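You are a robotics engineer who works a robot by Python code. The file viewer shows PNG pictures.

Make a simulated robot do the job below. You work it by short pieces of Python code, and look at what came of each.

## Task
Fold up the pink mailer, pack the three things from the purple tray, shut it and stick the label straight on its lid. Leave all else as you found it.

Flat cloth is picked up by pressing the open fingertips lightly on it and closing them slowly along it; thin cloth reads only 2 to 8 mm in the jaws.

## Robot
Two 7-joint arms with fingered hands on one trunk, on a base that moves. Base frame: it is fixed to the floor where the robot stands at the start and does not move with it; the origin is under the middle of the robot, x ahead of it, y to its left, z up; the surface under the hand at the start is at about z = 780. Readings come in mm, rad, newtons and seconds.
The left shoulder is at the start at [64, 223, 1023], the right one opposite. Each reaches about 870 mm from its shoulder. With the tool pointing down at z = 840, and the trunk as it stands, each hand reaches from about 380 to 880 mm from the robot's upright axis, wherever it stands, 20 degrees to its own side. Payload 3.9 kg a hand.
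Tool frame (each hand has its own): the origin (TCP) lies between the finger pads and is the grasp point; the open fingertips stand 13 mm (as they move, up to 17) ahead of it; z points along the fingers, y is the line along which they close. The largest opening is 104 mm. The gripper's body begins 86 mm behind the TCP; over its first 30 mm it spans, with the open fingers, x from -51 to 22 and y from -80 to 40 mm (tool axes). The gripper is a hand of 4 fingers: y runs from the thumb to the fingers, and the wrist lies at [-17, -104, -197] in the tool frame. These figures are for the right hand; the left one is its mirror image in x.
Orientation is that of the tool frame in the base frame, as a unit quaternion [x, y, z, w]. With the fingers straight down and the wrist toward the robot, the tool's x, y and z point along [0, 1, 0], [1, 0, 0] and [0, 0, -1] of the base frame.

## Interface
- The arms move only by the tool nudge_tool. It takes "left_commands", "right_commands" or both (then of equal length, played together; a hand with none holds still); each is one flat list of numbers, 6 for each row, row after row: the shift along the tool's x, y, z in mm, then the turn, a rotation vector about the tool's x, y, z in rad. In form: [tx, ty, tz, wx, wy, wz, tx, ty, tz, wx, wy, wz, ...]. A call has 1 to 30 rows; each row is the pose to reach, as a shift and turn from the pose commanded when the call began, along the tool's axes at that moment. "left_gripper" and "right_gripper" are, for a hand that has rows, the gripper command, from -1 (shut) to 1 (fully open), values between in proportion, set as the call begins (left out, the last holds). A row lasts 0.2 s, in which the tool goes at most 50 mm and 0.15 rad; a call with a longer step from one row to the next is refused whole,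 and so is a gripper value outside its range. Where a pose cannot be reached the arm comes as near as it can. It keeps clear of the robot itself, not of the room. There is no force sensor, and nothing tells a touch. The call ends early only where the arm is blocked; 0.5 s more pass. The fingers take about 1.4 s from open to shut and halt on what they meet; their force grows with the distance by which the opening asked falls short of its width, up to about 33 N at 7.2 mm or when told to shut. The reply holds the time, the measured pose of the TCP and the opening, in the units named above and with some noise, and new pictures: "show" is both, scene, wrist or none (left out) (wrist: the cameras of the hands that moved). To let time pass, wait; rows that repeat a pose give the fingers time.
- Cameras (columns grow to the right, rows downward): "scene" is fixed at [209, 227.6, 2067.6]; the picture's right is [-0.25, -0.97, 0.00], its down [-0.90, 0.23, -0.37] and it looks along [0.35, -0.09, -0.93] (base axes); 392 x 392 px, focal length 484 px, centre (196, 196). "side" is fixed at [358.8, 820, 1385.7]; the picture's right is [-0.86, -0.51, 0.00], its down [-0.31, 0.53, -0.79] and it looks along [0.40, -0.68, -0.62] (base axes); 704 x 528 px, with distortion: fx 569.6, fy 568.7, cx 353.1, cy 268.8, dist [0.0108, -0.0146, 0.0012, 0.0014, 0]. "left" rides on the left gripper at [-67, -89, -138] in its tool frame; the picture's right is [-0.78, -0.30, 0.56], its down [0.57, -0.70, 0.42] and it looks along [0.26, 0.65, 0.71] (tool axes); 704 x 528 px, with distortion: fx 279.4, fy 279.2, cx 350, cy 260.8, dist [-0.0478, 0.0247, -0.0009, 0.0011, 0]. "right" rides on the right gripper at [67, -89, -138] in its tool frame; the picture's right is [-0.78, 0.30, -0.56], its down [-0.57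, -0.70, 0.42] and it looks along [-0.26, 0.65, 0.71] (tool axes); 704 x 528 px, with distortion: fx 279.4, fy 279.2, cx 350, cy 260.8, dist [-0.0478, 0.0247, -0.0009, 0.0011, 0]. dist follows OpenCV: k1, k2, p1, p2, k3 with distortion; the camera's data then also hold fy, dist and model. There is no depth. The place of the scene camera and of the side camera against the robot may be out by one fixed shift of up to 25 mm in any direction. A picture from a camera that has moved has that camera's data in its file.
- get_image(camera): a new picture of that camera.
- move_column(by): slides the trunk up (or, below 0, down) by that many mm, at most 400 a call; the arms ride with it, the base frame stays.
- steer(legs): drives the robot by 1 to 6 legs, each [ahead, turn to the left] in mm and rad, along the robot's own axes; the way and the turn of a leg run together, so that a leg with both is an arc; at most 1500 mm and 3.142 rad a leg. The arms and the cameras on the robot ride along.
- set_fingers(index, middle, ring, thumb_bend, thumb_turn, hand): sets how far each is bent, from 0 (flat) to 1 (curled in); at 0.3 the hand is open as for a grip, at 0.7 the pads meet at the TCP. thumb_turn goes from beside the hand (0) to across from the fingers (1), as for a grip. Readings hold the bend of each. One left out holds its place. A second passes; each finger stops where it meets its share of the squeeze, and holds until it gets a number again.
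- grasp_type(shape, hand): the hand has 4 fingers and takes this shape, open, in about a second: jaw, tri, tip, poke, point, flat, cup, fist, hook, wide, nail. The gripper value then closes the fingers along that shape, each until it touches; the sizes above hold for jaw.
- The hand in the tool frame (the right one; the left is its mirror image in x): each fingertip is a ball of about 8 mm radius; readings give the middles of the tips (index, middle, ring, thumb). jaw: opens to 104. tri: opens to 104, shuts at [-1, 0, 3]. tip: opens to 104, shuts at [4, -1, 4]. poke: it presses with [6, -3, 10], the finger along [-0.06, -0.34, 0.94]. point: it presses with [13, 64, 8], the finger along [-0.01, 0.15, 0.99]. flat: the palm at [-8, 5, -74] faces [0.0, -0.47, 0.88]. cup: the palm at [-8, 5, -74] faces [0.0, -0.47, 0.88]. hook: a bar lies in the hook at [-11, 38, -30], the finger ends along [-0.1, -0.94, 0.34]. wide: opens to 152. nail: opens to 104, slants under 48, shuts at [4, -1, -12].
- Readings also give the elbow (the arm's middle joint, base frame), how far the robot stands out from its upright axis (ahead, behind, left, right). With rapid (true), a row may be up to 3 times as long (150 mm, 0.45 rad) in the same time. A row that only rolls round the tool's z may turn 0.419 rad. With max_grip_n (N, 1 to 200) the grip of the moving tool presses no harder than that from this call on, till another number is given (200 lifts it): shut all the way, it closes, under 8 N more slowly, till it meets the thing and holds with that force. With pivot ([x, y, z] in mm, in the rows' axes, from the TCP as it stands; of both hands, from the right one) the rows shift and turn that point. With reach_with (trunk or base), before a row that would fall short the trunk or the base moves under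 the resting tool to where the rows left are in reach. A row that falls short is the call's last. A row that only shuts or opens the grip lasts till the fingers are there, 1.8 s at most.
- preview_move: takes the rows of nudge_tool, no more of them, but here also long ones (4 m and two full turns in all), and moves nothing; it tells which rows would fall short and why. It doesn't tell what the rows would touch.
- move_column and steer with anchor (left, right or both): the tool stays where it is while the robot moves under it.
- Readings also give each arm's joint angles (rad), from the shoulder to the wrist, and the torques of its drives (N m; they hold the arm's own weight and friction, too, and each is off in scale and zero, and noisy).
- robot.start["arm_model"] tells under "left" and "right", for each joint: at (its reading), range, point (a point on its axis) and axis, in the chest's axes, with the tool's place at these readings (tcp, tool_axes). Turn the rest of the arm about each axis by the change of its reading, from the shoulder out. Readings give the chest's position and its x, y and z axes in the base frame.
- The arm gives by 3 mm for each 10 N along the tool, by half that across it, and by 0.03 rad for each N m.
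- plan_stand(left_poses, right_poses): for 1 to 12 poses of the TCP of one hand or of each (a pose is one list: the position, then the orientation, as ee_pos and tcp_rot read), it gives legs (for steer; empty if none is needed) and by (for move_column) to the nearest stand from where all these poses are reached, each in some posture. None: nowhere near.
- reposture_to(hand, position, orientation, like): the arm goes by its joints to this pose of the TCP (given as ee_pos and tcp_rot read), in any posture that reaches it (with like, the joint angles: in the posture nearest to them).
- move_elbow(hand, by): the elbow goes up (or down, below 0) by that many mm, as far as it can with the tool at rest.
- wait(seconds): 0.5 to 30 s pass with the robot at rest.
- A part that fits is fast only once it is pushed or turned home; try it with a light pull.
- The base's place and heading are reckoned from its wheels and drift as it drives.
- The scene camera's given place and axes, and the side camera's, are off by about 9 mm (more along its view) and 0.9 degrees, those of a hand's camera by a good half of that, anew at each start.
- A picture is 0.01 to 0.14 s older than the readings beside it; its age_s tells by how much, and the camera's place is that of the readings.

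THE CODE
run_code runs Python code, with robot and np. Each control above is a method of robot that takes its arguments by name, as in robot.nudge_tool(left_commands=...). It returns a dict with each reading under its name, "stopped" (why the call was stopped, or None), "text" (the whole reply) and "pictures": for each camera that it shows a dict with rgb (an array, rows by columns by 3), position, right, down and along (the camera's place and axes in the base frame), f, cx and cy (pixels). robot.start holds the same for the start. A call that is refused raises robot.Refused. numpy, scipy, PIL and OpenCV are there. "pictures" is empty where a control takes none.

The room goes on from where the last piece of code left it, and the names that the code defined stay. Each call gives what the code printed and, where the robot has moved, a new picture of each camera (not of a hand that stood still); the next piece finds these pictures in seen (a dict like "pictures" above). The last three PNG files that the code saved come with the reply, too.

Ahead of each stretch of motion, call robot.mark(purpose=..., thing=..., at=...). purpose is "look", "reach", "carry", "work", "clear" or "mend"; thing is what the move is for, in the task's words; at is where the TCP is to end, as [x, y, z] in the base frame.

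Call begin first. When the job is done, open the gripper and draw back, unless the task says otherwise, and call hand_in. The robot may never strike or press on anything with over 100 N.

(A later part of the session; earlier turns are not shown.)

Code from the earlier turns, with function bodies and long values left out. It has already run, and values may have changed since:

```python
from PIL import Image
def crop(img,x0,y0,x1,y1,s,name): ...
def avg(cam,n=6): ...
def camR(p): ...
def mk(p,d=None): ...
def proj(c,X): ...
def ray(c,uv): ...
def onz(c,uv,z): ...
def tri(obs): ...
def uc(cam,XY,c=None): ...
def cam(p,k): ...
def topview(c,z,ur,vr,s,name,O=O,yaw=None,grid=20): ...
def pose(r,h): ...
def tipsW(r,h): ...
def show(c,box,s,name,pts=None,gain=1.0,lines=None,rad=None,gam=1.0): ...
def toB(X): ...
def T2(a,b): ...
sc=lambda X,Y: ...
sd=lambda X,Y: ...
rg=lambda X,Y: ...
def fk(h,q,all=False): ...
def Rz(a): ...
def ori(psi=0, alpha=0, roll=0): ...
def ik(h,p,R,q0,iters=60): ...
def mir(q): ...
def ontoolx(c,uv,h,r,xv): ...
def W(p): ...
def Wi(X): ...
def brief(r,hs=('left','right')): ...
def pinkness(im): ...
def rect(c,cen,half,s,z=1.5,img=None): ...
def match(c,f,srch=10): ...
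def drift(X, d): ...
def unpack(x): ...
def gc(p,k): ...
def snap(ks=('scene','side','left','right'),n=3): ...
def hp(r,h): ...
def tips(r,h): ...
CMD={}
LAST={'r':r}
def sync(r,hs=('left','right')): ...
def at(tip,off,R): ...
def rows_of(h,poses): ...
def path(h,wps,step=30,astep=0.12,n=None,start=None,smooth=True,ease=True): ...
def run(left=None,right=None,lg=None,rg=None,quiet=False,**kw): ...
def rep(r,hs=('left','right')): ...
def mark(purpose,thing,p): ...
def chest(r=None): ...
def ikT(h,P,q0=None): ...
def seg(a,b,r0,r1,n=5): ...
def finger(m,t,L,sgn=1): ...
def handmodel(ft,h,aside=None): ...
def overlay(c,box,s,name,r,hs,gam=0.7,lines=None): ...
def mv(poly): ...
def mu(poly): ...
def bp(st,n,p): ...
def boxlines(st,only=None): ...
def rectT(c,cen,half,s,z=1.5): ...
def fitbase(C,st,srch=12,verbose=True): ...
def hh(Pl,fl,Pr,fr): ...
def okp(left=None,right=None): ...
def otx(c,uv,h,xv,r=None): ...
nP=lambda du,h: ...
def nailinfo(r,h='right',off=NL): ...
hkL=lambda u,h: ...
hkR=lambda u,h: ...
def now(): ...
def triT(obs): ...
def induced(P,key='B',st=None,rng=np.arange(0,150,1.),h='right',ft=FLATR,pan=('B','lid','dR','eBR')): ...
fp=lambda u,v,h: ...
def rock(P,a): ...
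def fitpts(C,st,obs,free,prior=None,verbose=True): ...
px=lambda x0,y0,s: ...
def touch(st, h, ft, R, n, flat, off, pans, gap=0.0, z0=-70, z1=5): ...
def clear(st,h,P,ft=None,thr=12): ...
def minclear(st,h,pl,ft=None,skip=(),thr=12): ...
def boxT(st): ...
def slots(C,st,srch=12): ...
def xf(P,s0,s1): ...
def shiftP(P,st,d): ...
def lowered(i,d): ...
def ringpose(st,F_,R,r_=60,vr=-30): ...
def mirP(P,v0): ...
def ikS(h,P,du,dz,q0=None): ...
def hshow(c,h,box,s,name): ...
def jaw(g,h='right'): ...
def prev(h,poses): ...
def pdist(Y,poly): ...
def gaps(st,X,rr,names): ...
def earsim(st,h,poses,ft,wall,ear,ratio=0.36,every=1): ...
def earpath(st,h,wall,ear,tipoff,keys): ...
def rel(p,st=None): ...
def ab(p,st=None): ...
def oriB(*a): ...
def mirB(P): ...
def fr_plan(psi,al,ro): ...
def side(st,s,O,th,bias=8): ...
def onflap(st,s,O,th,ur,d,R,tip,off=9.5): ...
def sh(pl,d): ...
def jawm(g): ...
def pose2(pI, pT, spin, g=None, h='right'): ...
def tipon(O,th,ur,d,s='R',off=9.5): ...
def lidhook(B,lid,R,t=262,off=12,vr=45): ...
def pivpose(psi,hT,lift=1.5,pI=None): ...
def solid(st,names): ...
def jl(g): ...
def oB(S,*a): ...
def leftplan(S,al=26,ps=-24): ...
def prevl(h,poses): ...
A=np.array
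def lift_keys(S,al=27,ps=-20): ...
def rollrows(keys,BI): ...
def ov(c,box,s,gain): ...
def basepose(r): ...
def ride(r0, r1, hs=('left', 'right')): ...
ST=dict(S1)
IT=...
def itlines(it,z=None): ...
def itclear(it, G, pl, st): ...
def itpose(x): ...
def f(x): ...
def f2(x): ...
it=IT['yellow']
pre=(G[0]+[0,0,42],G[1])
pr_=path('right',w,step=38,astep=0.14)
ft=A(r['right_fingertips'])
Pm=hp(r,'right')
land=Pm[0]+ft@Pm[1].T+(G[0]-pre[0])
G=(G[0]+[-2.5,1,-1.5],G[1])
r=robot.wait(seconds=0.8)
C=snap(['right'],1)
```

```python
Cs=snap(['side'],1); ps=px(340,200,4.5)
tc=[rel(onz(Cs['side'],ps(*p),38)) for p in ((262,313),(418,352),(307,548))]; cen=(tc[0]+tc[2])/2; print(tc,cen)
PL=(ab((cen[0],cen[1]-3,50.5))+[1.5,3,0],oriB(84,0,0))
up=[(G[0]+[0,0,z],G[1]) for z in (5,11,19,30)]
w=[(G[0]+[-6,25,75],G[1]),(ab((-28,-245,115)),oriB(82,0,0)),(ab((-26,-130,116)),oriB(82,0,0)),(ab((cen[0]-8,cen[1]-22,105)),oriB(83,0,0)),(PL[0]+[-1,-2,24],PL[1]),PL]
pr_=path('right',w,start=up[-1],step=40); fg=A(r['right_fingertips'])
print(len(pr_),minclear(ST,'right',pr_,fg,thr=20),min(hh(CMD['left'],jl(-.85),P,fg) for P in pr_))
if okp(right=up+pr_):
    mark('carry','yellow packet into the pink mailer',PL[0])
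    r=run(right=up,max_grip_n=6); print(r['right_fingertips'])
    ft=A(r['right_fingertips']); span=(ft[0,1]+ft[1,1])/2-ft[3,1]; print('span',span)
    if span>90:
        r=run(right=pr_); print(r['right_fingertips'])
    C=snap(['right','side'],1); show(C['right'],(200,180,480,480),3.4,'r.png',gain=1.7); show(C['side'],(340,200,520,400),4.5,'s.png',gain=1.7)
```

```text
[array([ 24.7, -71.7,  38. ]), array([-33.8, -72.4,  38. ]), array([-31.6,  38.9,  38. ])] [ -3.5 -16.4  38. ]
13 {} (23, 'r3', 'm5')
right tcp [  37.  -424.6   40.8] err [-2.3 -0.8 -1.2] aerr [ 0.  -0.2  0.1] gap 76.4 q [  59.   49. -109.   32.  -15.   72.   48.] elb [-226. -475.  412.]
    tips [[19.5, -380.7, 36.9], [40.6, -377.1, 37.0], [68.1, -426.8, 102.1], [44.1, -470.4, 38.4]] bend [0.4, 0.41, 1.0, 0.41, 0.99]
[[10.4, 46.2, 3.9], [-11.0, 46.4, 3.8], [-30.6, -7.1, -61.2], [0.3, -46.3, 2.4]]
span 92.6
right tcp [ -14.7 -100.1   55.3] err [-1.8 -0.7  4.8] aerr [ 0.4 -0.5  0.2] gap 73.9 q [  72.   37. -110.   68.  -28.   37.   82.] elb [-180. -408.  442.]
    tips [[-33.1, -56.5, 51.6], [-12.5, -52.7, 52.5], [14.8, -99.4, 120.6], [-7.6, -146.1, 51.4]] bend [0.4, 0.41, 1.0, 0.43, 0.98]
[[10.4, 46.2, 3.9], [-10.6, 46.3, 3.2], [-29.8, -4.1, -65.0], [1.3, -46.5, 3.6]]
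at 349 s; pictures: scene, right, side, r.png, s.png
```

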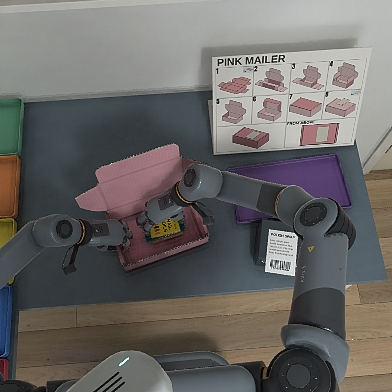

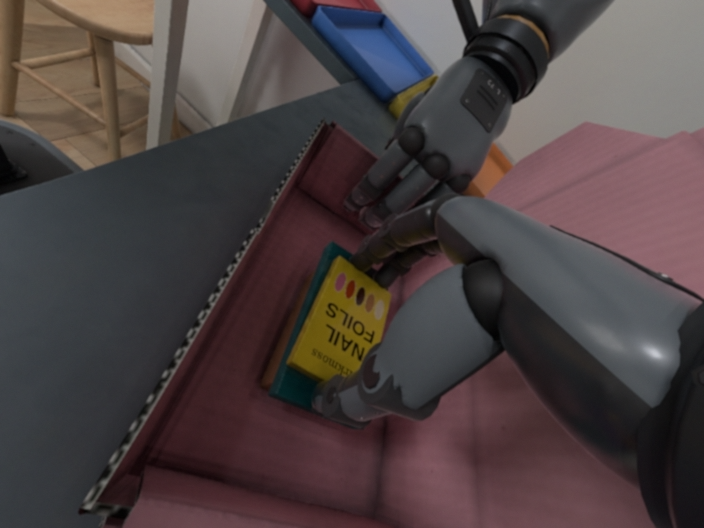

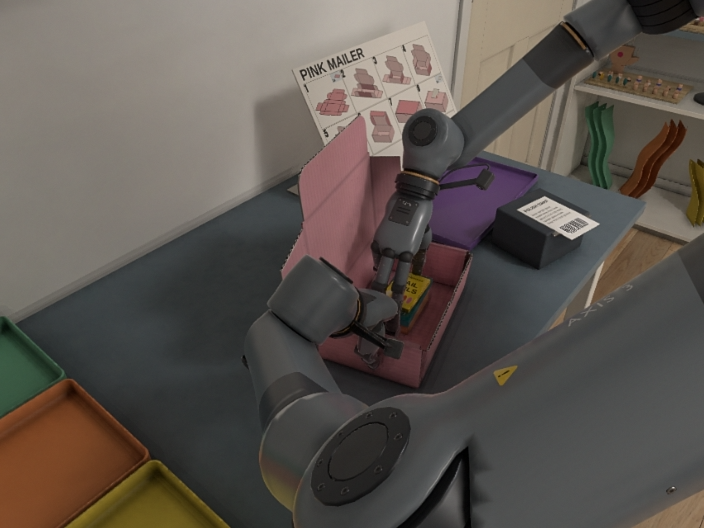

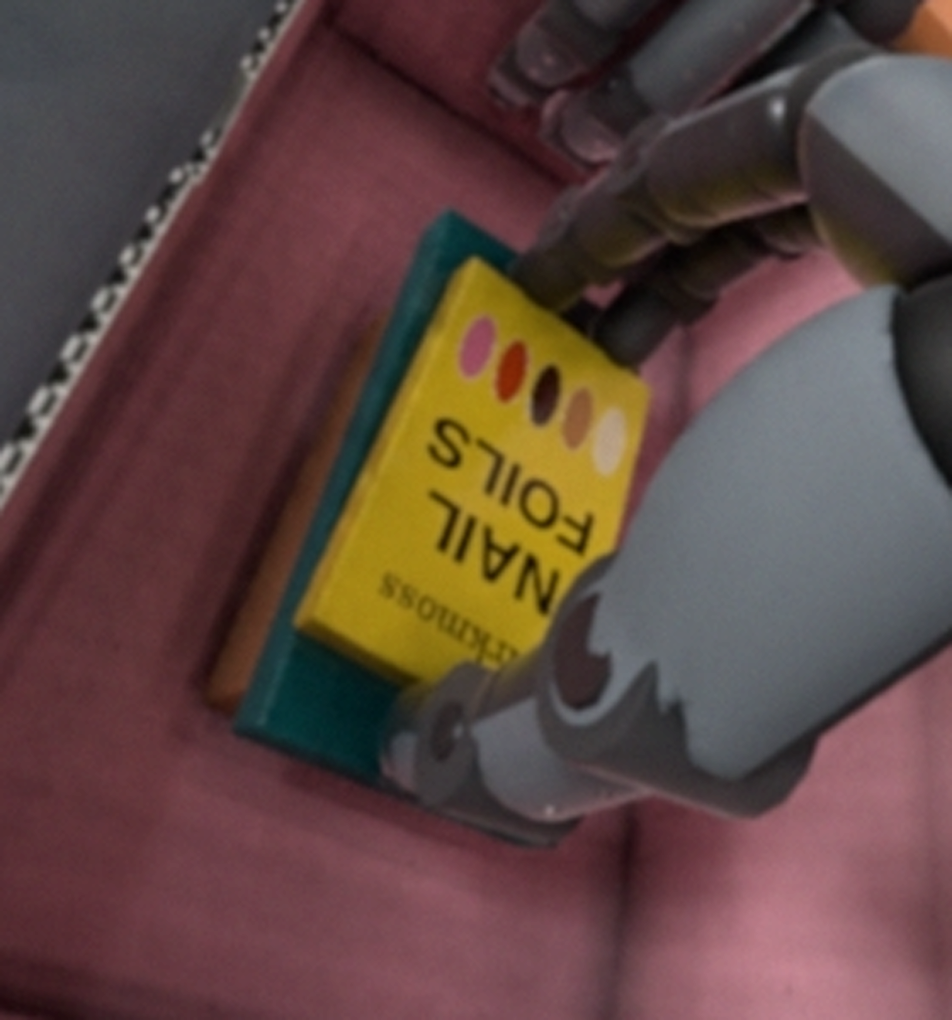

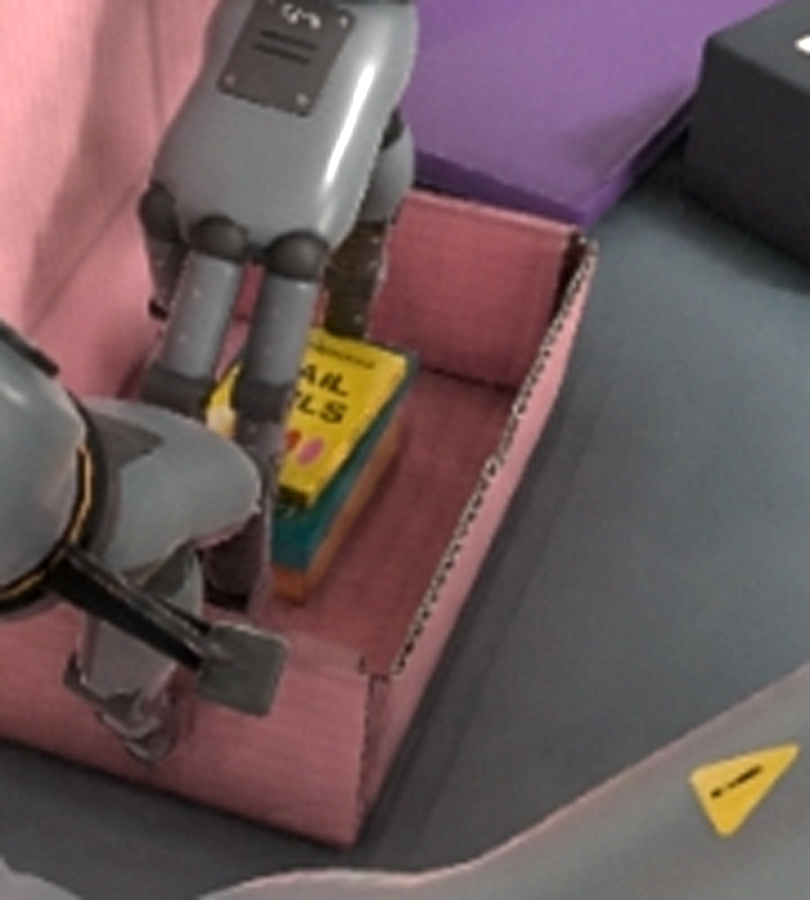

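```python
P1=(CMD['right'][0]+[0,0,-3],CMD['right'][1])
r=run(right=[P1],quiet=True); print(rel(hp(r,'right')[0]))
mark('clear','yellow packet',P1[0]+[0,0,70])
r=run(right=[P1],rg=0.8,max_grip_n=200); print(r['right_fingertips'])
def tri_(g):
    f=jawm(g).copy(); f[2]=[-30,-7,-54]; return f
def dustrows(st,h,keys,ft,tip=0,verbose=True):
    n='dR' if h=='right' else 'dL'; sg=-1 if h=='right' else 1; out=[]
    for lam,phi,t_,s_,off,o in keys:
        S=dict(st,lid=lam+90-st['B'],**{n:phi}); P=at(bp(S,n,(147+t_,sg*(107+s_),-off)),ft[tip],oriB(*o)); out.append(P)
        if verbose: print(phi,'tip',rel(P[0]+P[1]@ft[tip]),'th',rel(P[0]+P[1]@ft[3]),{k:v[:2] for k,v in clear(S,h,P,ft,10).items()})
    return out
FD=tri_(0.3)
dk=[(-4,25,70,84,22,(10,8,-10)),(-4,25,70,58,17,(8,8,-10)),(-2,40,70,56,9.5,(6,9,-12)),(-4,65,68,52,9.5,(3,12,-14)),(-5,90,66,49,9.5,(0,17,-14)),(-8,115,65,49,9.5,(-4,23,-13)),(-11,140,64,50,9.5,(-9,29,-10)),(-14,168,64,50,9.5,(-14,33,-6))]
wd=dustrows(ST,'right',dk,FD)
print([hh(CMD['left'],jl(-.85),P,FD)[0] for P in wd])
```

```text
[ -2.8 -16.6  55.1]
right tcp [-15.8 -98.6  50.4] err [-2.9  0.8  2.9] aerr [ 0.2 -0.3  0.3] gap 98.6 q [  71.   37. -110.   68.  -28.   37.   82.] elb [-181. -407.  440.]
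    tips [[-38.1, -45.2, 46.5], [-15.4, -40.4, 46.5], [14.7, -100.4, 104.3], [-5.2, -154.5, 48.5]] bend [0.32, 0.32, 0.95, 0.32, 0.98]
[[12.4, 56.5, 3.9], [-10.8, 57.2, 4.1], [-29.9, -7.2, -53.7], [-0.3, -56.9, 1.8]]
25 tip [  69.9 -192.4  143.6] th [ -10.3 -218.5  136.3] {'dR': (7.1, 'i4')}
25 tip [  76.3 -166.8  143.2] th [  -4.8 -190.   135.9] {'dR': (-7.9, 'i4')}
40 tip [  54.3 -156.   143.7] th [ -27.3 -176.9  135.4] {'dR': (-9.5, 'i5')}
65 tip [  42.3 -137.6  143.5] th [ -39.6 -155.5  131.4] {'dR': (-9.2, 'i7')}
90 tip [  37.5 -116.5  142.7] th [ -43.6 -131.8  123.7] {'dR': (-9.2, 'i7')}
115 tip [ 41.6 -94.9 143.8] th [ -37.7 -106.3  116.4] {'dR': (-4.1, 'i7')}
140 tip [ 54.1 -74.8 143.1] th [-22.3 -79.7 106.9] {'dR': (-0.0, 'i11')}
168 tip [ 76.9 -60.1 139.6] th [  3.7 -57.   97.2] {'dR': (0.0, 'i11')}
[255, 227, 215, 193, 172, 145, 112, 76]
at 351 s; pictures: scene, right, side
```

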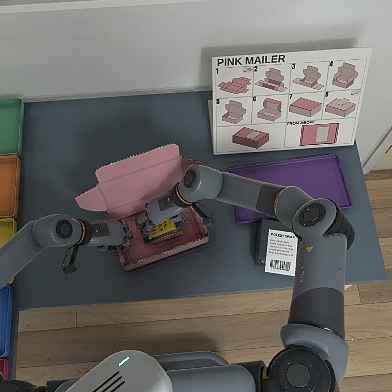

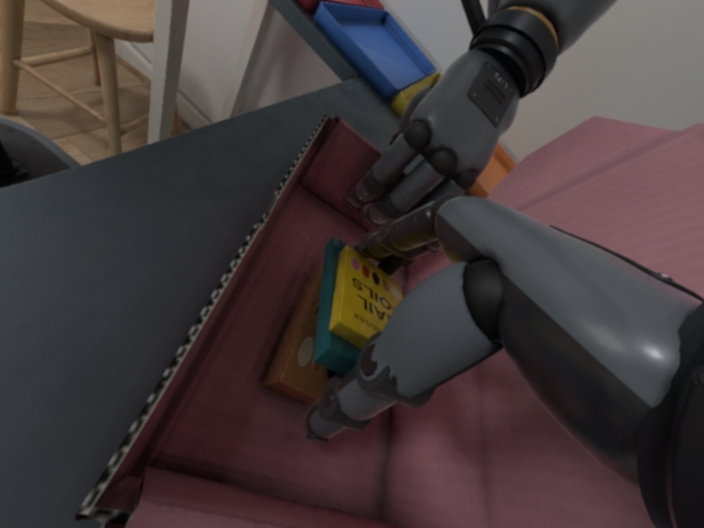

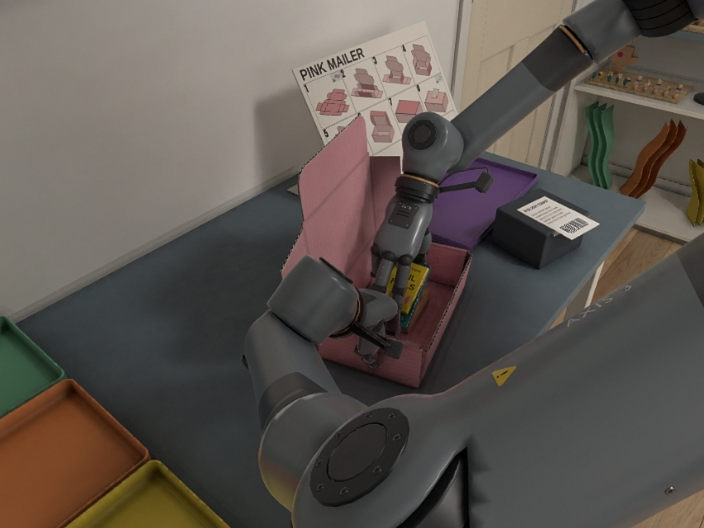

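```python
dk=[(-4,25,70,84,22,(10,8,10)),(-4,25,70,58,17,(8,8,10)),(-2,40,70,56,9.5,(6,9,12)),(-4,65,68,52,9.5,(3,12,14)),(-5,90,66,49,9.5,(0,17,14)),(-8,115,65,49,9.5,(-4,23,13)),(-11,140,64,50,9.5,(-9,29,10)),(-14,168,64,50,9.5,(-14,33,6))]
wd=dustrows(ST,'right',dk,FD)
P0=CMD['right']; up=[(P0[0]+[0,0,z],P0[1]) for z in (4,11,22,40)]
w=[(ab((-14,-45,120)),oriB(76,0,0)),(ab((-34,-130,140)),oriB(45,3,3)),(ab((-10,-198,142)),oriB(18,7,8)),wd[0]]
pr_=path('right',w,start=up[-1],step=34,astep=0.13)
print(len(pr_),minclear(ST,'right',pr_[:3],tri_(.8),thr=20),minclear(ST,'right',pr_[3:],FD,thr=20))
pl_=path('left',[(CMD['left'][0]+[0,0,-5],CMD['left'][1])],n=4)
if okp(right=up+pr_+wd[1:]):
    run(right=up,quiet=True)
    mark('reach','pink mailer: right dust flap',wd[0][0])
    r=run(left=pl_,right=pr_,rg=0.3); print(r['right_fingertips'])
    C=snap(n=2)
    a=show(C['right'],(0,0,704,528),1,None,lines=boxlines(ST),gain=1.3); b=show(C['side'],(0,0,704,528),1,None,lines=boxlines(ST),gain=1.3)
    Image.fromarray(np.hstack([a,b])).save('w.png'); show(C['side'],(340,200,520,400),4.5,'s.png',gain=1.7)
```

```text
25 tip [  69.9 -192.4  143.6] th [ -10.9 -215.3  132.8] {}
25 tip [  76.3 -166.8  143.2] th [  -5.2 -186.8  132.3] {'dR': (1.9, 'i4')}
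40 tip [  54.3 -156.   143.7] th [ -27.8 -172.5  131.1] {'dR': (-1.3, 'i4')}
65 tip [  42.3 -137.6  143.5] th [ -40.  -148.2  126.5] {'dR': (0.0, 'i11')}
90 tip [  37.5 -116.5  142.7] th [ -43.6 -121.1  118.7] {'dR': (-0.0, 'i11')}
115 tip [ 41.6 -94.9 143.8] th [-36.7 -92.6 111.8] {'dR': (-0.0, 'i11')}
140 tip [ 54.1 -74.8 143.1] th [-20.2 -66.5 103.3] {'dR': (-0.0, 'i11')}
168 tip [ 76.9 -60.1 139.6] th [  5.9 -48.2  95.1] {'dR': (0.0, 'i11')}
13 {} {'dR': (13.9, 'i11', 8)}
left tcp [-61.2  27.1  32. ] err [1.4 2.7 4.8] aerr [-0.2  0.1  0.1] gap 8.3 q [ 31.  54. -61.  83. -75.  41. 108.] elb [-322.  338.  351.]
    tips [[-65.9, 12.8, 29.6], [-47.7, 17.9, 29.0], [-29.6, 23.1, 33.3], [-62.4, 34.1, 31.4]] bend [0.68, 0.68, 0.69, 0.68, 1.0]
right tcp [  70.5 -278.2  143.8] err [-0.2 -2.7  3.8] aerr [ 0.2 -0.3  0.2] gap 67.2 q [  71.   72. -109.   95.  -13.   -1.  118.] elb [-265. -537.  510.]
    tips [[102.9, -250.4, 147.5], [113.4, -270.2, 143.4], [74.3, -319.4, 189.9], [32.2, -295.6, 134.8]] bend [0.44, 0.44, 0.95, 0.45, 0.99]
[[11.1, 41.2, 4.2], [-11.7, 41.8, 4.4], [-29.9, -7.2, -53.7], [-0.2, -42.9, 2.9]]
at 356 s; pictures: scene, right, side, w.png, s.png
```

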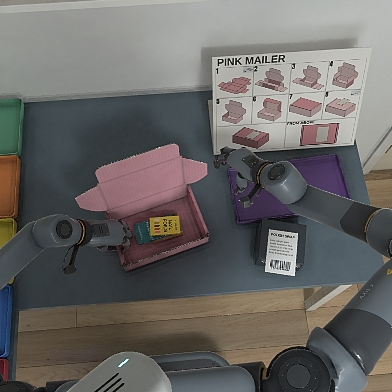

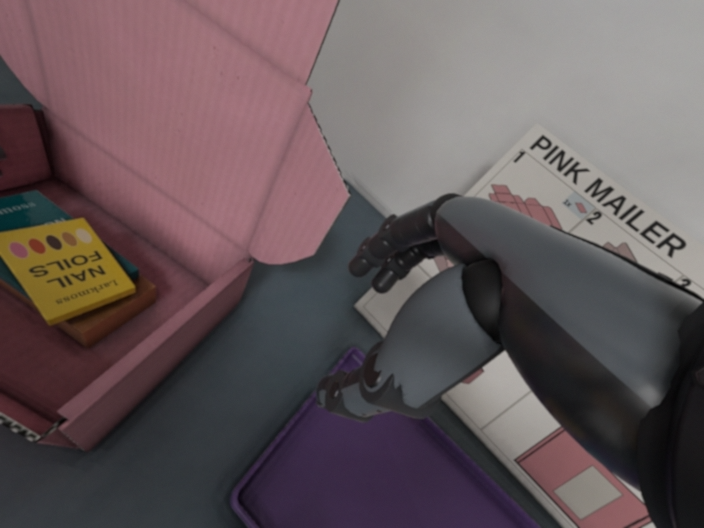

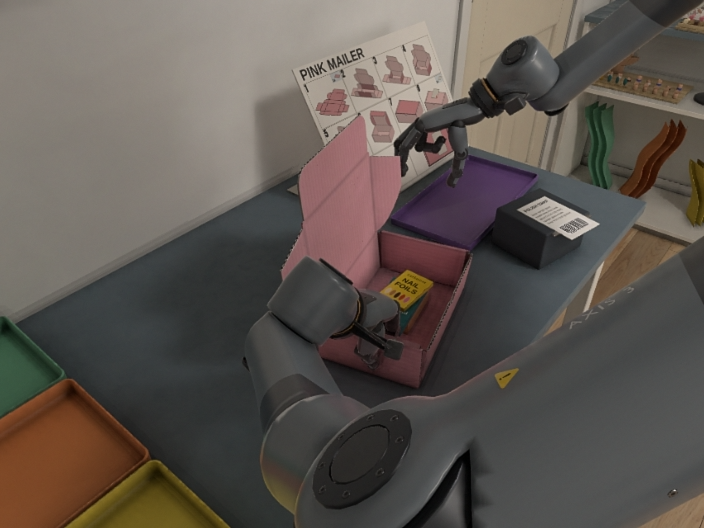

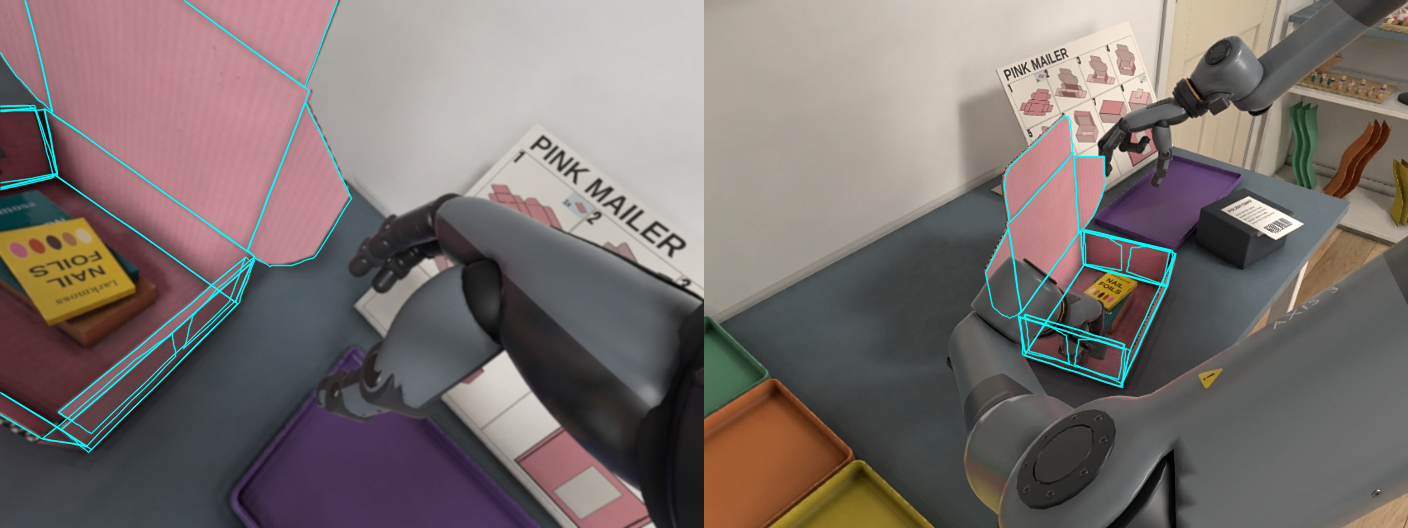

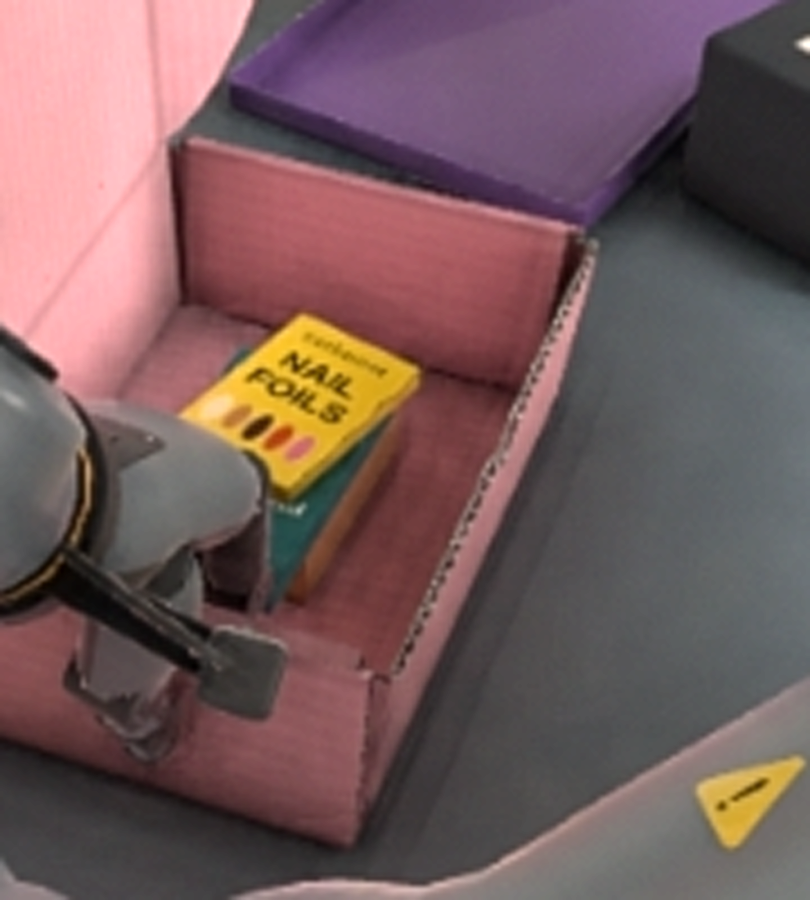

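```python
pr_=path('right',sh(wd[1:],A([0,2.5,-3])),step=16,astep=0.1); print(len(pr_))
if okp(right=pr_):
    mark('work','pink mailer: crease the right dust flap',pr_[-1][0])
    r=run(right=pr_); print(rel(tips(r,'right')))
    C=snap(n=2); S1=dict(ST,lid=-9,dR=168)
    a=show(C['right'],(0,0,704,528),1,None,lines=boxlines(S1),gain=1.3); b=show(C['side'],(0,0,704,528),1,None,lines=boxlines(S1),gain=1.3)
    Image.fromarray(np.hstack([a,b])).save('w.png'); show(C['side'],(270,100,500,330),4,'s.png',gain=1.5)
```

```text
15
right tcp [  36.  -130.4  117.8] err [-1.4 -4.2  1.5] aerr [ 0.3 -0.2  0.2] gap 67.2 q [ 50.  45. -97. 101. -28. -68. 125.] elb [-241. -466.  371.]
    tips [[72.4, -120.0, 137.9], [73.9, -142.7, 135.6], [1.9, -166.0, 155.3], [1.6, -129.1, 92.0]] bend [0.44, 0.44, 0.95, 0.44, 0.99]
[[ 75.  -60.3 137.9]
 [ 70.2 -82.5 135.6]
 [ -5.4 -85.  155.3]
 [  4.5 -49.5  92. ]]
at 359 s; pictures: scene, right, side, w.png, s.png
```

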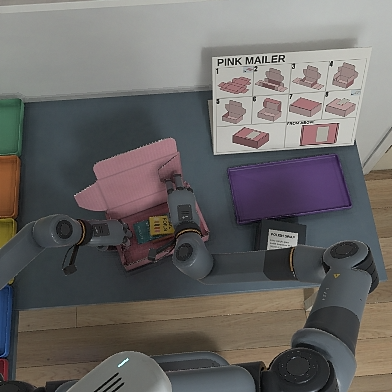

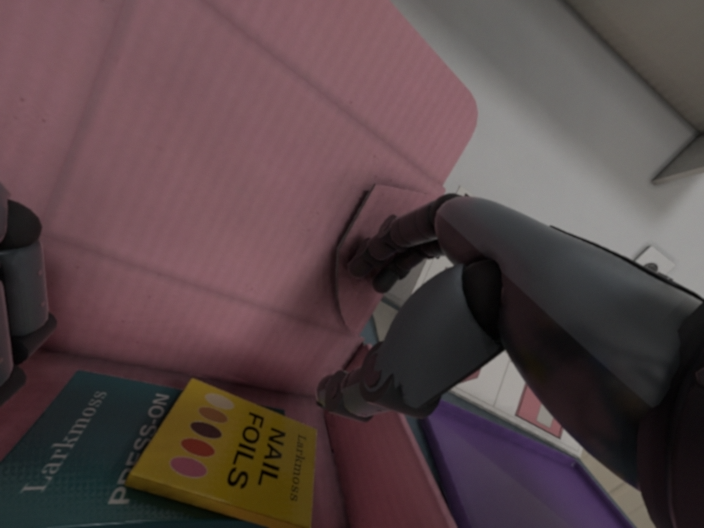

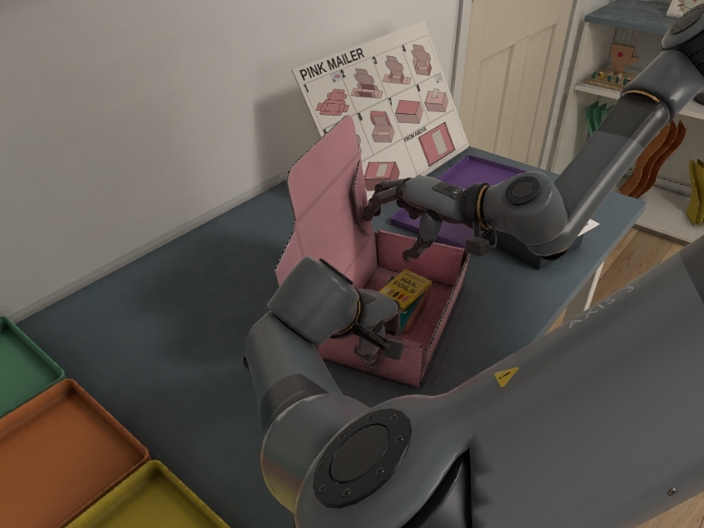

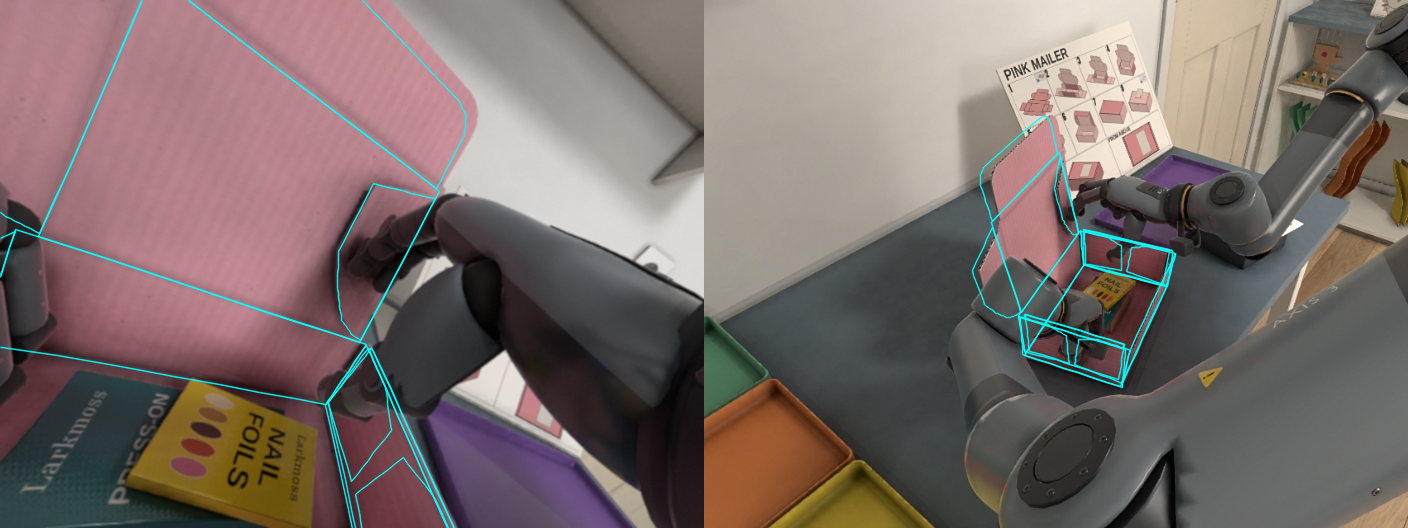

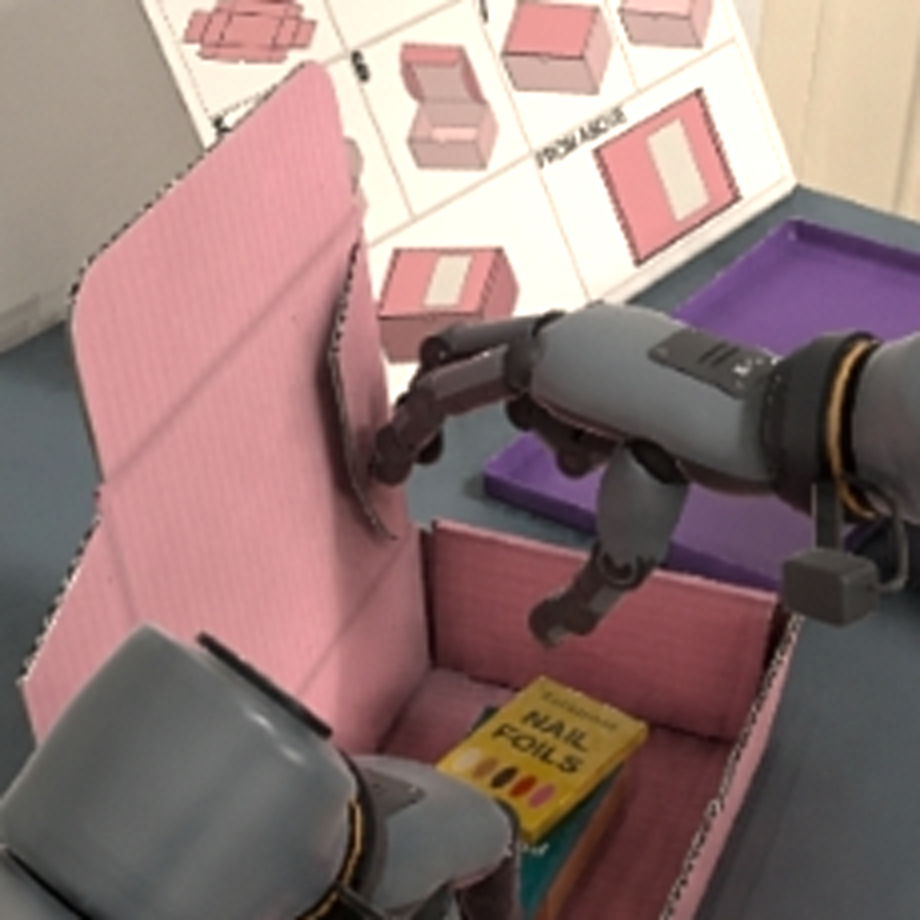

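```python
ps=px(270,100,4)
obs=[('side','dR',(263,-171.5),ps(336,345)),('side','lid',(292,107),ps(101,487)),('side','lid',(292,-107),ps(360,208)),('side','dL',(263,171.5),ps(22,685)),('side','iR',(72,-199),ps(437,525)),('right','dR',(263,-171.5),A([374,185.])),('right','dR',(210,-171.5),A([339,245.])),('right','lid',(292,-107),A([444,188.])),('right','iR',(72,-199),A([361,343.]))]
S1=fitpts(C,S1,obs,['u','v','lid','dR'],prior={'u':2,'v':2})
print(clear(S1,'right',hp(r,'right')))
for ph in (165,170,175): print(ph,clear(dict(S1,dR=ph),'right',hp(r,'right')))
```

```text
{'u': -12.7, 'v': -79.8, 'lid': -3.5, 'dR': 168.7} res [2.8 2.9 0.4 3.7 1.5 1.9 6.8 3.2 4.1]
{'lid': (10.1, 'i11', 'in'), 'dR': (0.9, 'i11', 'out')}
165 {'lid': (10.1, 'i11', 'in'), 'dR': (-2.2, 'i11', 'out')}
170 {'lid': (10.1, 'i11', 'in'), 'dR': (2.0, 'i11', 'out')}
175 {'lid': (10.1, 'i11', 'in'), 'dR': (6.1, 'i11', 'out')}
at 359 s; pictures: none, as the robot has not moved
```

```python
ST=dict(ST,u=-14,v=-81,lid=-1.5,dR=87)
wr=dustrows(ST,'right',[(-12,174,64,50,9.5,(-14,33,6)),(-8,145,66,53,9.5,(-10,29,9)),(-6,115,68,56,9.5,(-6,24,11)),(-6,92,72,62,13,(-3,19,11)),(-6,88,85,90,14,(0,15,8))],FD)
wr=sh(wr,A([1,3.5,-1.5]))
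def tuckpose(st,lam,tau,s_,al,v0=-25,z=0,tip=A([0,0,3.]),ps=0):
    S=dict(st,lid=lam+90-st['B'],tuck=tau); return S,at(bp(S,'tuck',(292+s_,v0,z)),tip,oriB(ps,al,0))
S,PT=tuckpose(ST,-6.5,0,45,-4); print(rel(PT[0]))
w=[(ab((-20,-75,215)),oriB(0,10,4)),(ab((30,-38,300)),oriB(0,4,0)),(ab((86,-25,312)),oriB(0,-2,0)),(PT[0]+[0,0,14],PT[1])]
p1=path('right',wr,step=20); p2=path('right',w,start=wr[-1],step=38)
print(len(p1),len(p2),minclear(ST,'right',p2,FD,thr=20),min(hh(CMD['left'],jl(-.85),P,FD) for P in p1+p2))
if okp(right=p1+p2):
    run(right=p1,quiet=True)
    mark('reach','pink mailer: tuck flap',PT[0])
    r=run(right=p2)
    C=snap(n=3)
    a=show(C['right'],(0,0,704,528),1,None,lines=boxlines(ST),gain=1.3); b=show(C['side'],(0,0,704,528),1,None,lines=boxlines(ST),gain=1.3)
    Image.fromarray(np.hstack([a,b])).save('w.png'); show(C['side'],(270,70,500,300),4,'s.png',gain=1.5); show(C['left'],(0,0,420,280),2.5,'l.png',gain=1.4)
```

```text
174 tip [ 79.5 -58.3 138.4] th [  8.4 -46.4  93.9] {'lid': (5.2, 'i11'), 'dR': (0.0, 'i11')}
145 tip [ 51.9 -69.  143.4] th [-22.3 -60.1 103.7] {'dR': (-0.0, 'i11')}
115 tip [ 33.2 -91.9 146.1] th [-44.6 -87.8 112.8] {'dR': (0.0, 'i11')}
92 tip [  26.  -117.8  150.8] th [ -54.4 -118.9  124.3] {'dR': (3.5, 'i11')}
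88 tip [   0.5 -124.1  166.6] th [ -81.3 -131.6  146. ] {}
[102.3 -25.  264.5]
9 9 {'dR': (7.9, 'm11', 1), 'tuck': (17.2, 'm11', 6)} (88, 'palm', 'cam')
right tcp [ 89.7 -78.  279.8] err [-1.5 -1.3  1.3] aerr [-0.1 -0.1  0.5] gap 67.4 q [  97.   45. -100.  101.   66.  -51.   73.] elb [-175. -405.  585.]
    tips [[125.1, -56.5, 272.6], [132.7, -77.4, 272.6], [94.8, -107.6, 333.9], [48.5, -90.5, 279.8]] bend [0.44, 0.44, 0.95, 0.44, 0.99]
at 364 s; pictures: scene, right, side, w.png, s.png, l.png
```

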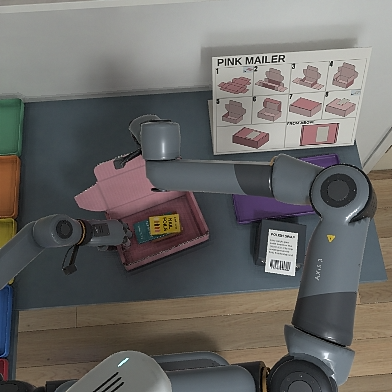

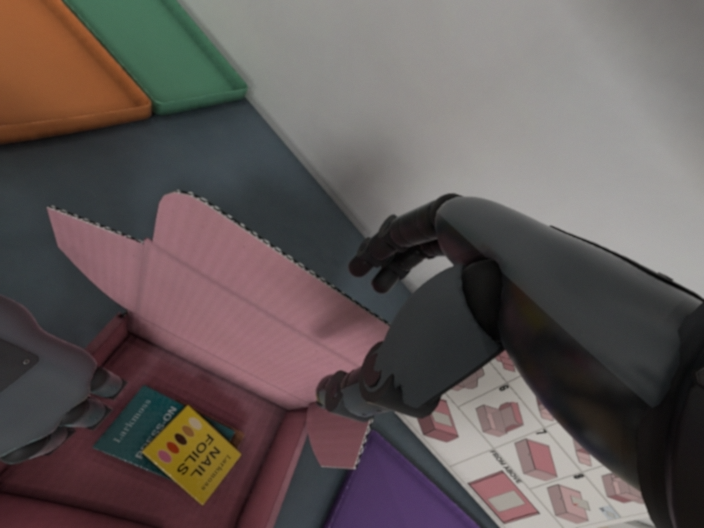

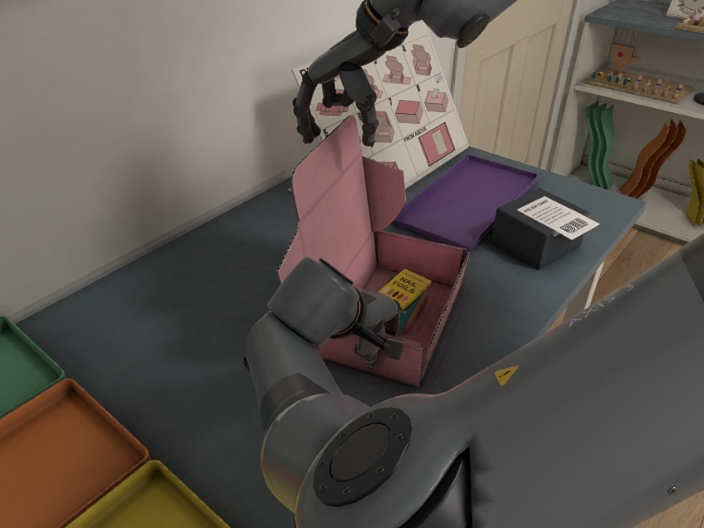

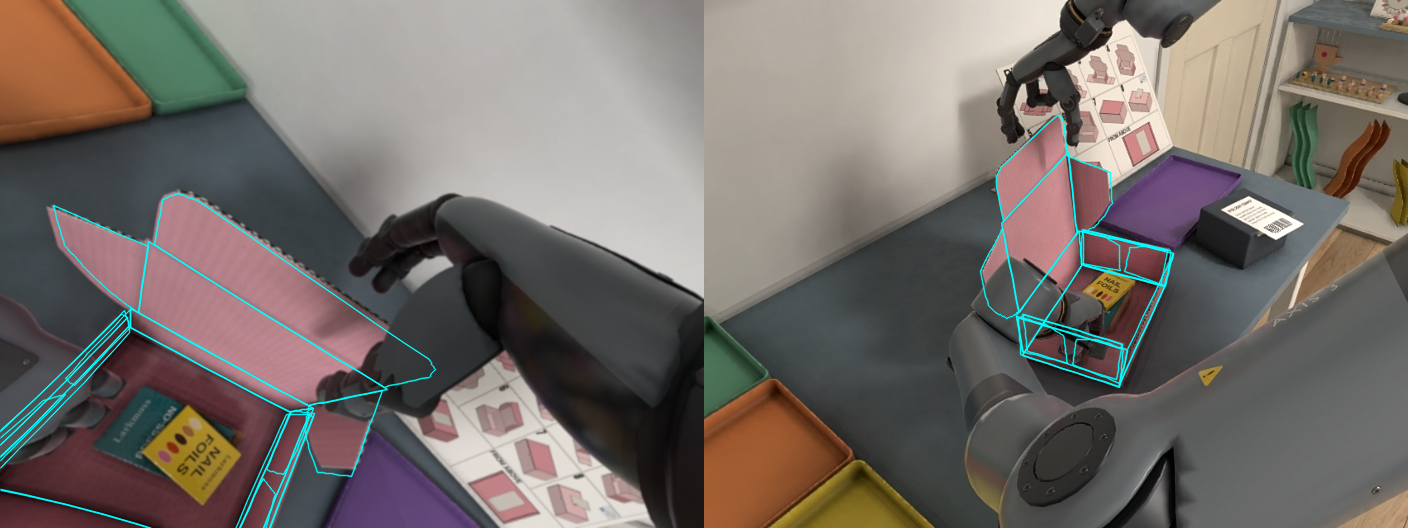

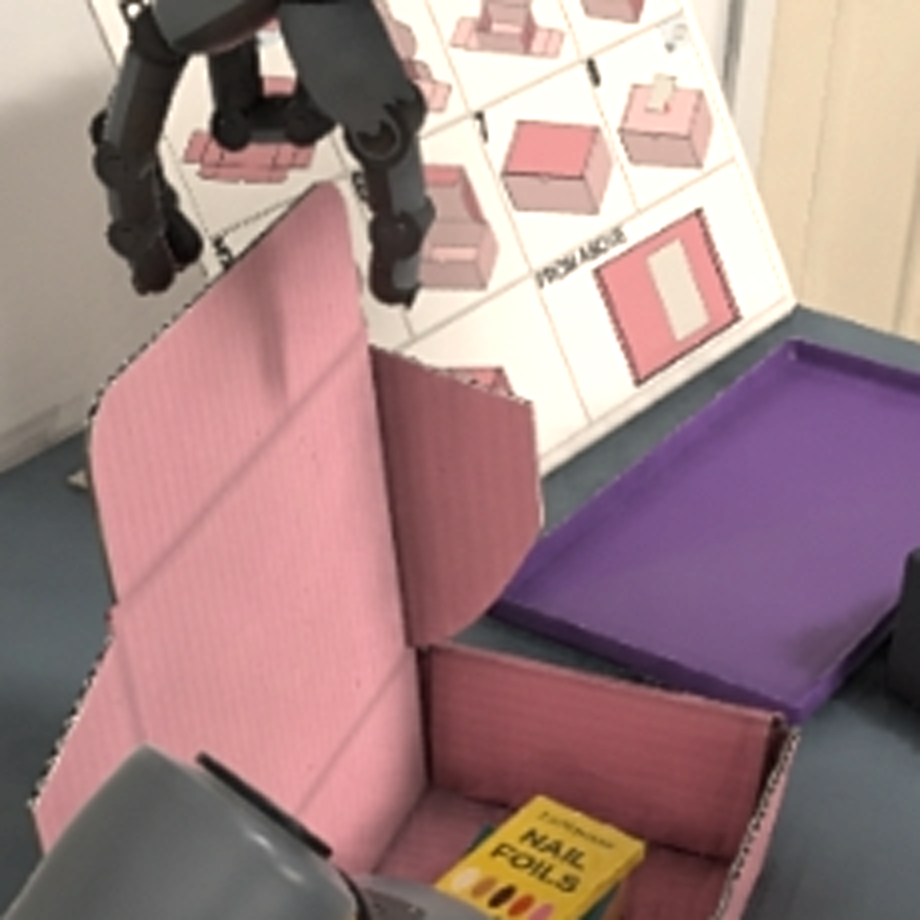

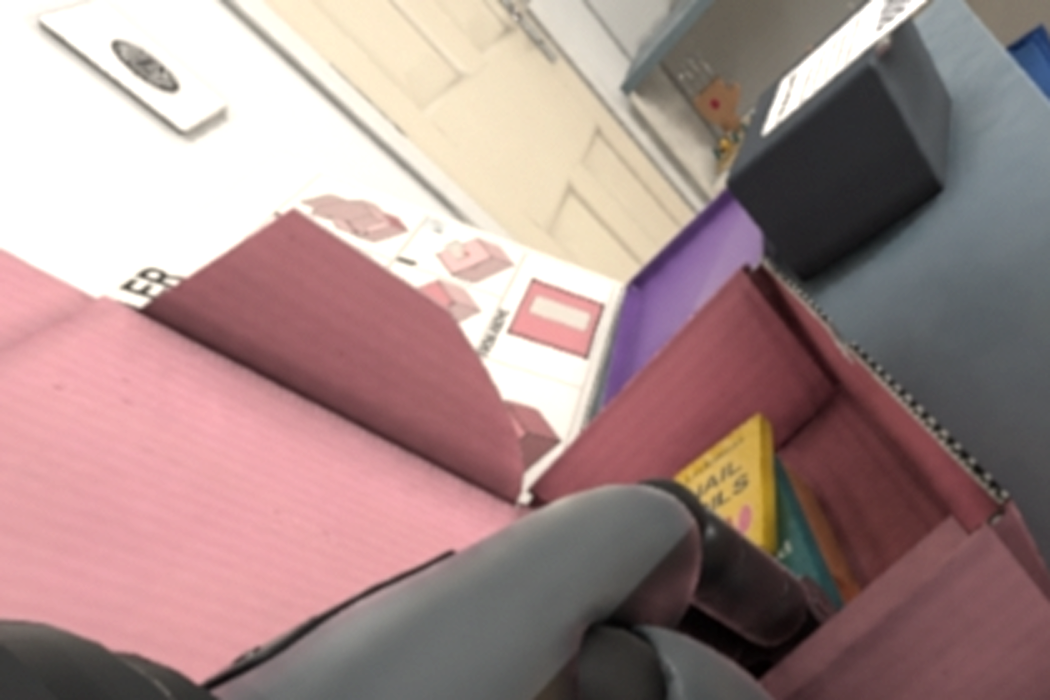

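```python
ps=px(270,70,4); pl=px(0,0,2.5)
obs=[('right','dR',(263,-171.5),A([355,469.])),('right','dR',(210,-171.5),A([322,467.])),('left','dR',(263,-171.5),pl(293,210)),('left','dR',(285,-107),pl(143,311)),('left','lid',(292,-107),pl(100,297)),('side','dR',(263,-171.5),ps(533,402)),('side','dR',(285,-107),ps(372,346)),('side','lid',(292,107),ps(112,607)),('side','dL',(263,171.5),ps(30,805)),
('right','dL',(263,171.5),A([49,207.])),('right','lid',(292,107),A([147,239.])),('right','iL',(72,199),A([128,318.])),('right','tuck',(359,84),A([178,191.])),('side','iR',(72,-199),ps(432,647)),('side','iR',(-72,-199),ps(772,715)),('left','iR',(-72,-199),pl(745,268)),('left','oL',(-76,192),pl(975,537))]
S1=fitpts(C,ST,obs,['u','v','yaw','lid','dR','tuck','dL'],prior={'tuck':2,'dL':3})
print(rel(tips(r,'right'),S1),rel(tips(r,'left'),S1),rel(bp(S1,'tuck',(292+45,-25,0)),S1))
```

```text
{'u': -11.8, 'v': -81.5, 'yaw': 17.3, 'lid': -1.6, 'dR': 85.9, 'tuck': 0.7, 'dL': 0.5} res [ 1.6  0.5  1.1  4.6  1.3  0.8  1.2  2.3  0.9  0.2  1.7  1.2 23.1  1.7  2.3  3.6  2.6]
[[138.2 -16.8 272.6]
 [139.3 -39.  272.6]
 [ 94.1 -56.6 333.9]
 [ 55.  -26.5 279.8]] [[-23.6 105.3  29.4]
 [ -4.2 105.2  28.9]
 [ 14.7 104.8  33.1]
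 [-13.4 125.1  31.3]] [102.4 -25.  261.4]
at 364 s; pictures: none, as the robot has not moved
```

```python
ST=dict(S1,tuck=0,dL=0)
BT=A([1.2,1.5,-1.3])
PT=tuckpose(ST,-6.7,0,45,-4)[1]; PT=(PT[0]+BT,PT[1])
t1=[tuckpose(ST,l,t_,45,a) for l,t_,a in ((-6,15,18),(-5,30,36),(-5,50,55),(-5,68,69))]
p1=path('right',sh([P for S,P in t1],BT),start=PT,step=14,astep=0.125)
def ftip(g): f=tri_(g); return (f[0]+f[1])/2*[0,1,1]
k2=[(-5,72,45,69,-.9),(-5,78,45,68,-.62),(-5,86,45,67,-.36),(-5,97,45,65,-.3),(-6,109,45,63,-.3),(-7,120,46,60,-.3),(-8,130,47,58,-.3),(-8,137,48,56,-.3)]
t2=[tuckpose(ST,l,t_,s_,a,z=-9.5,tip=ftip(g)) for l,t_,s_,a,g in k2]
for (S,P),k in zip(t2,k2): print(k[1],rel(P[0]),{n:v[:2] for n,v in clear(S,'right',P,tri_(k[4]),15).items()},hh(CMD['left'],jl(-.85),P,tri_(k[4]))[0])
p2=sh([P for S,P in t2],BT); print(len(p1),rel(p1[-1][0]))
pp=path('right',[PT],n=3)
if okp(right=pp+p1+p2):
    r=run(right=pp+[PT,PT],rg=-1,max_grip_n=200); print(r['right_fingertips'])
    C=snap(['right','side'],1); show(C['side'],(270,70,500,300),4,'s.png',gain=1.5)
```

```text
72 [ 47.9 -25.  235. ] {'tuck': (-0.0, 'm11')} 106
78 [ 42.5 -25.  224.4] {'tuck': (-0.0, 'm11')} 105
86 [ 37.  -25.  212.5] {'tuck': (-0.0, 'm11')} 104
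97 [ 33.2 -25.  203.1] {'tuck': (-0.0, 'm11')} 105
109 [ 34.3 -25.  194.6] {'tuck': (-0.0, 'm11')} 103
120 [ 35.6 -25.  186.8] {'tuck': (-0.0, 'm11')} 103
130 [ 38.6 -25.  179.4] {'tuck': (-0.0, 'm11')} 100
137 [ 39.5 -25.  174.1] {'tuck': (-0.0, 'm11')} 100
13 [ 51.9 -23.9 237.4]
right tcp [ 93.4 -74.2 265.3] err [-1.6 -0.9  2.2] aerr [-0.1 -0.2  0.1] gap 35.6 q [  96.   44. -101.   99.   64.  -50.   73.] elb [-172. -397.  577.]
    tips [[113.6, -58.8, 259.7], [119.4, -77.1, 260.4], [98.9, -103.7, 319.4], [67.7, -81.8, 264.6]] bend [0.58, 0.58, 0.95, 0.55, 1.0]
[[8.7, 24.2, 4.0], [-10.5, 24.2, 3.3], [-29.9, -7.2, -53.7], [0.5, -26.7, 2.5]]
at 365 s; pictures: scene, right, side, s.png
```

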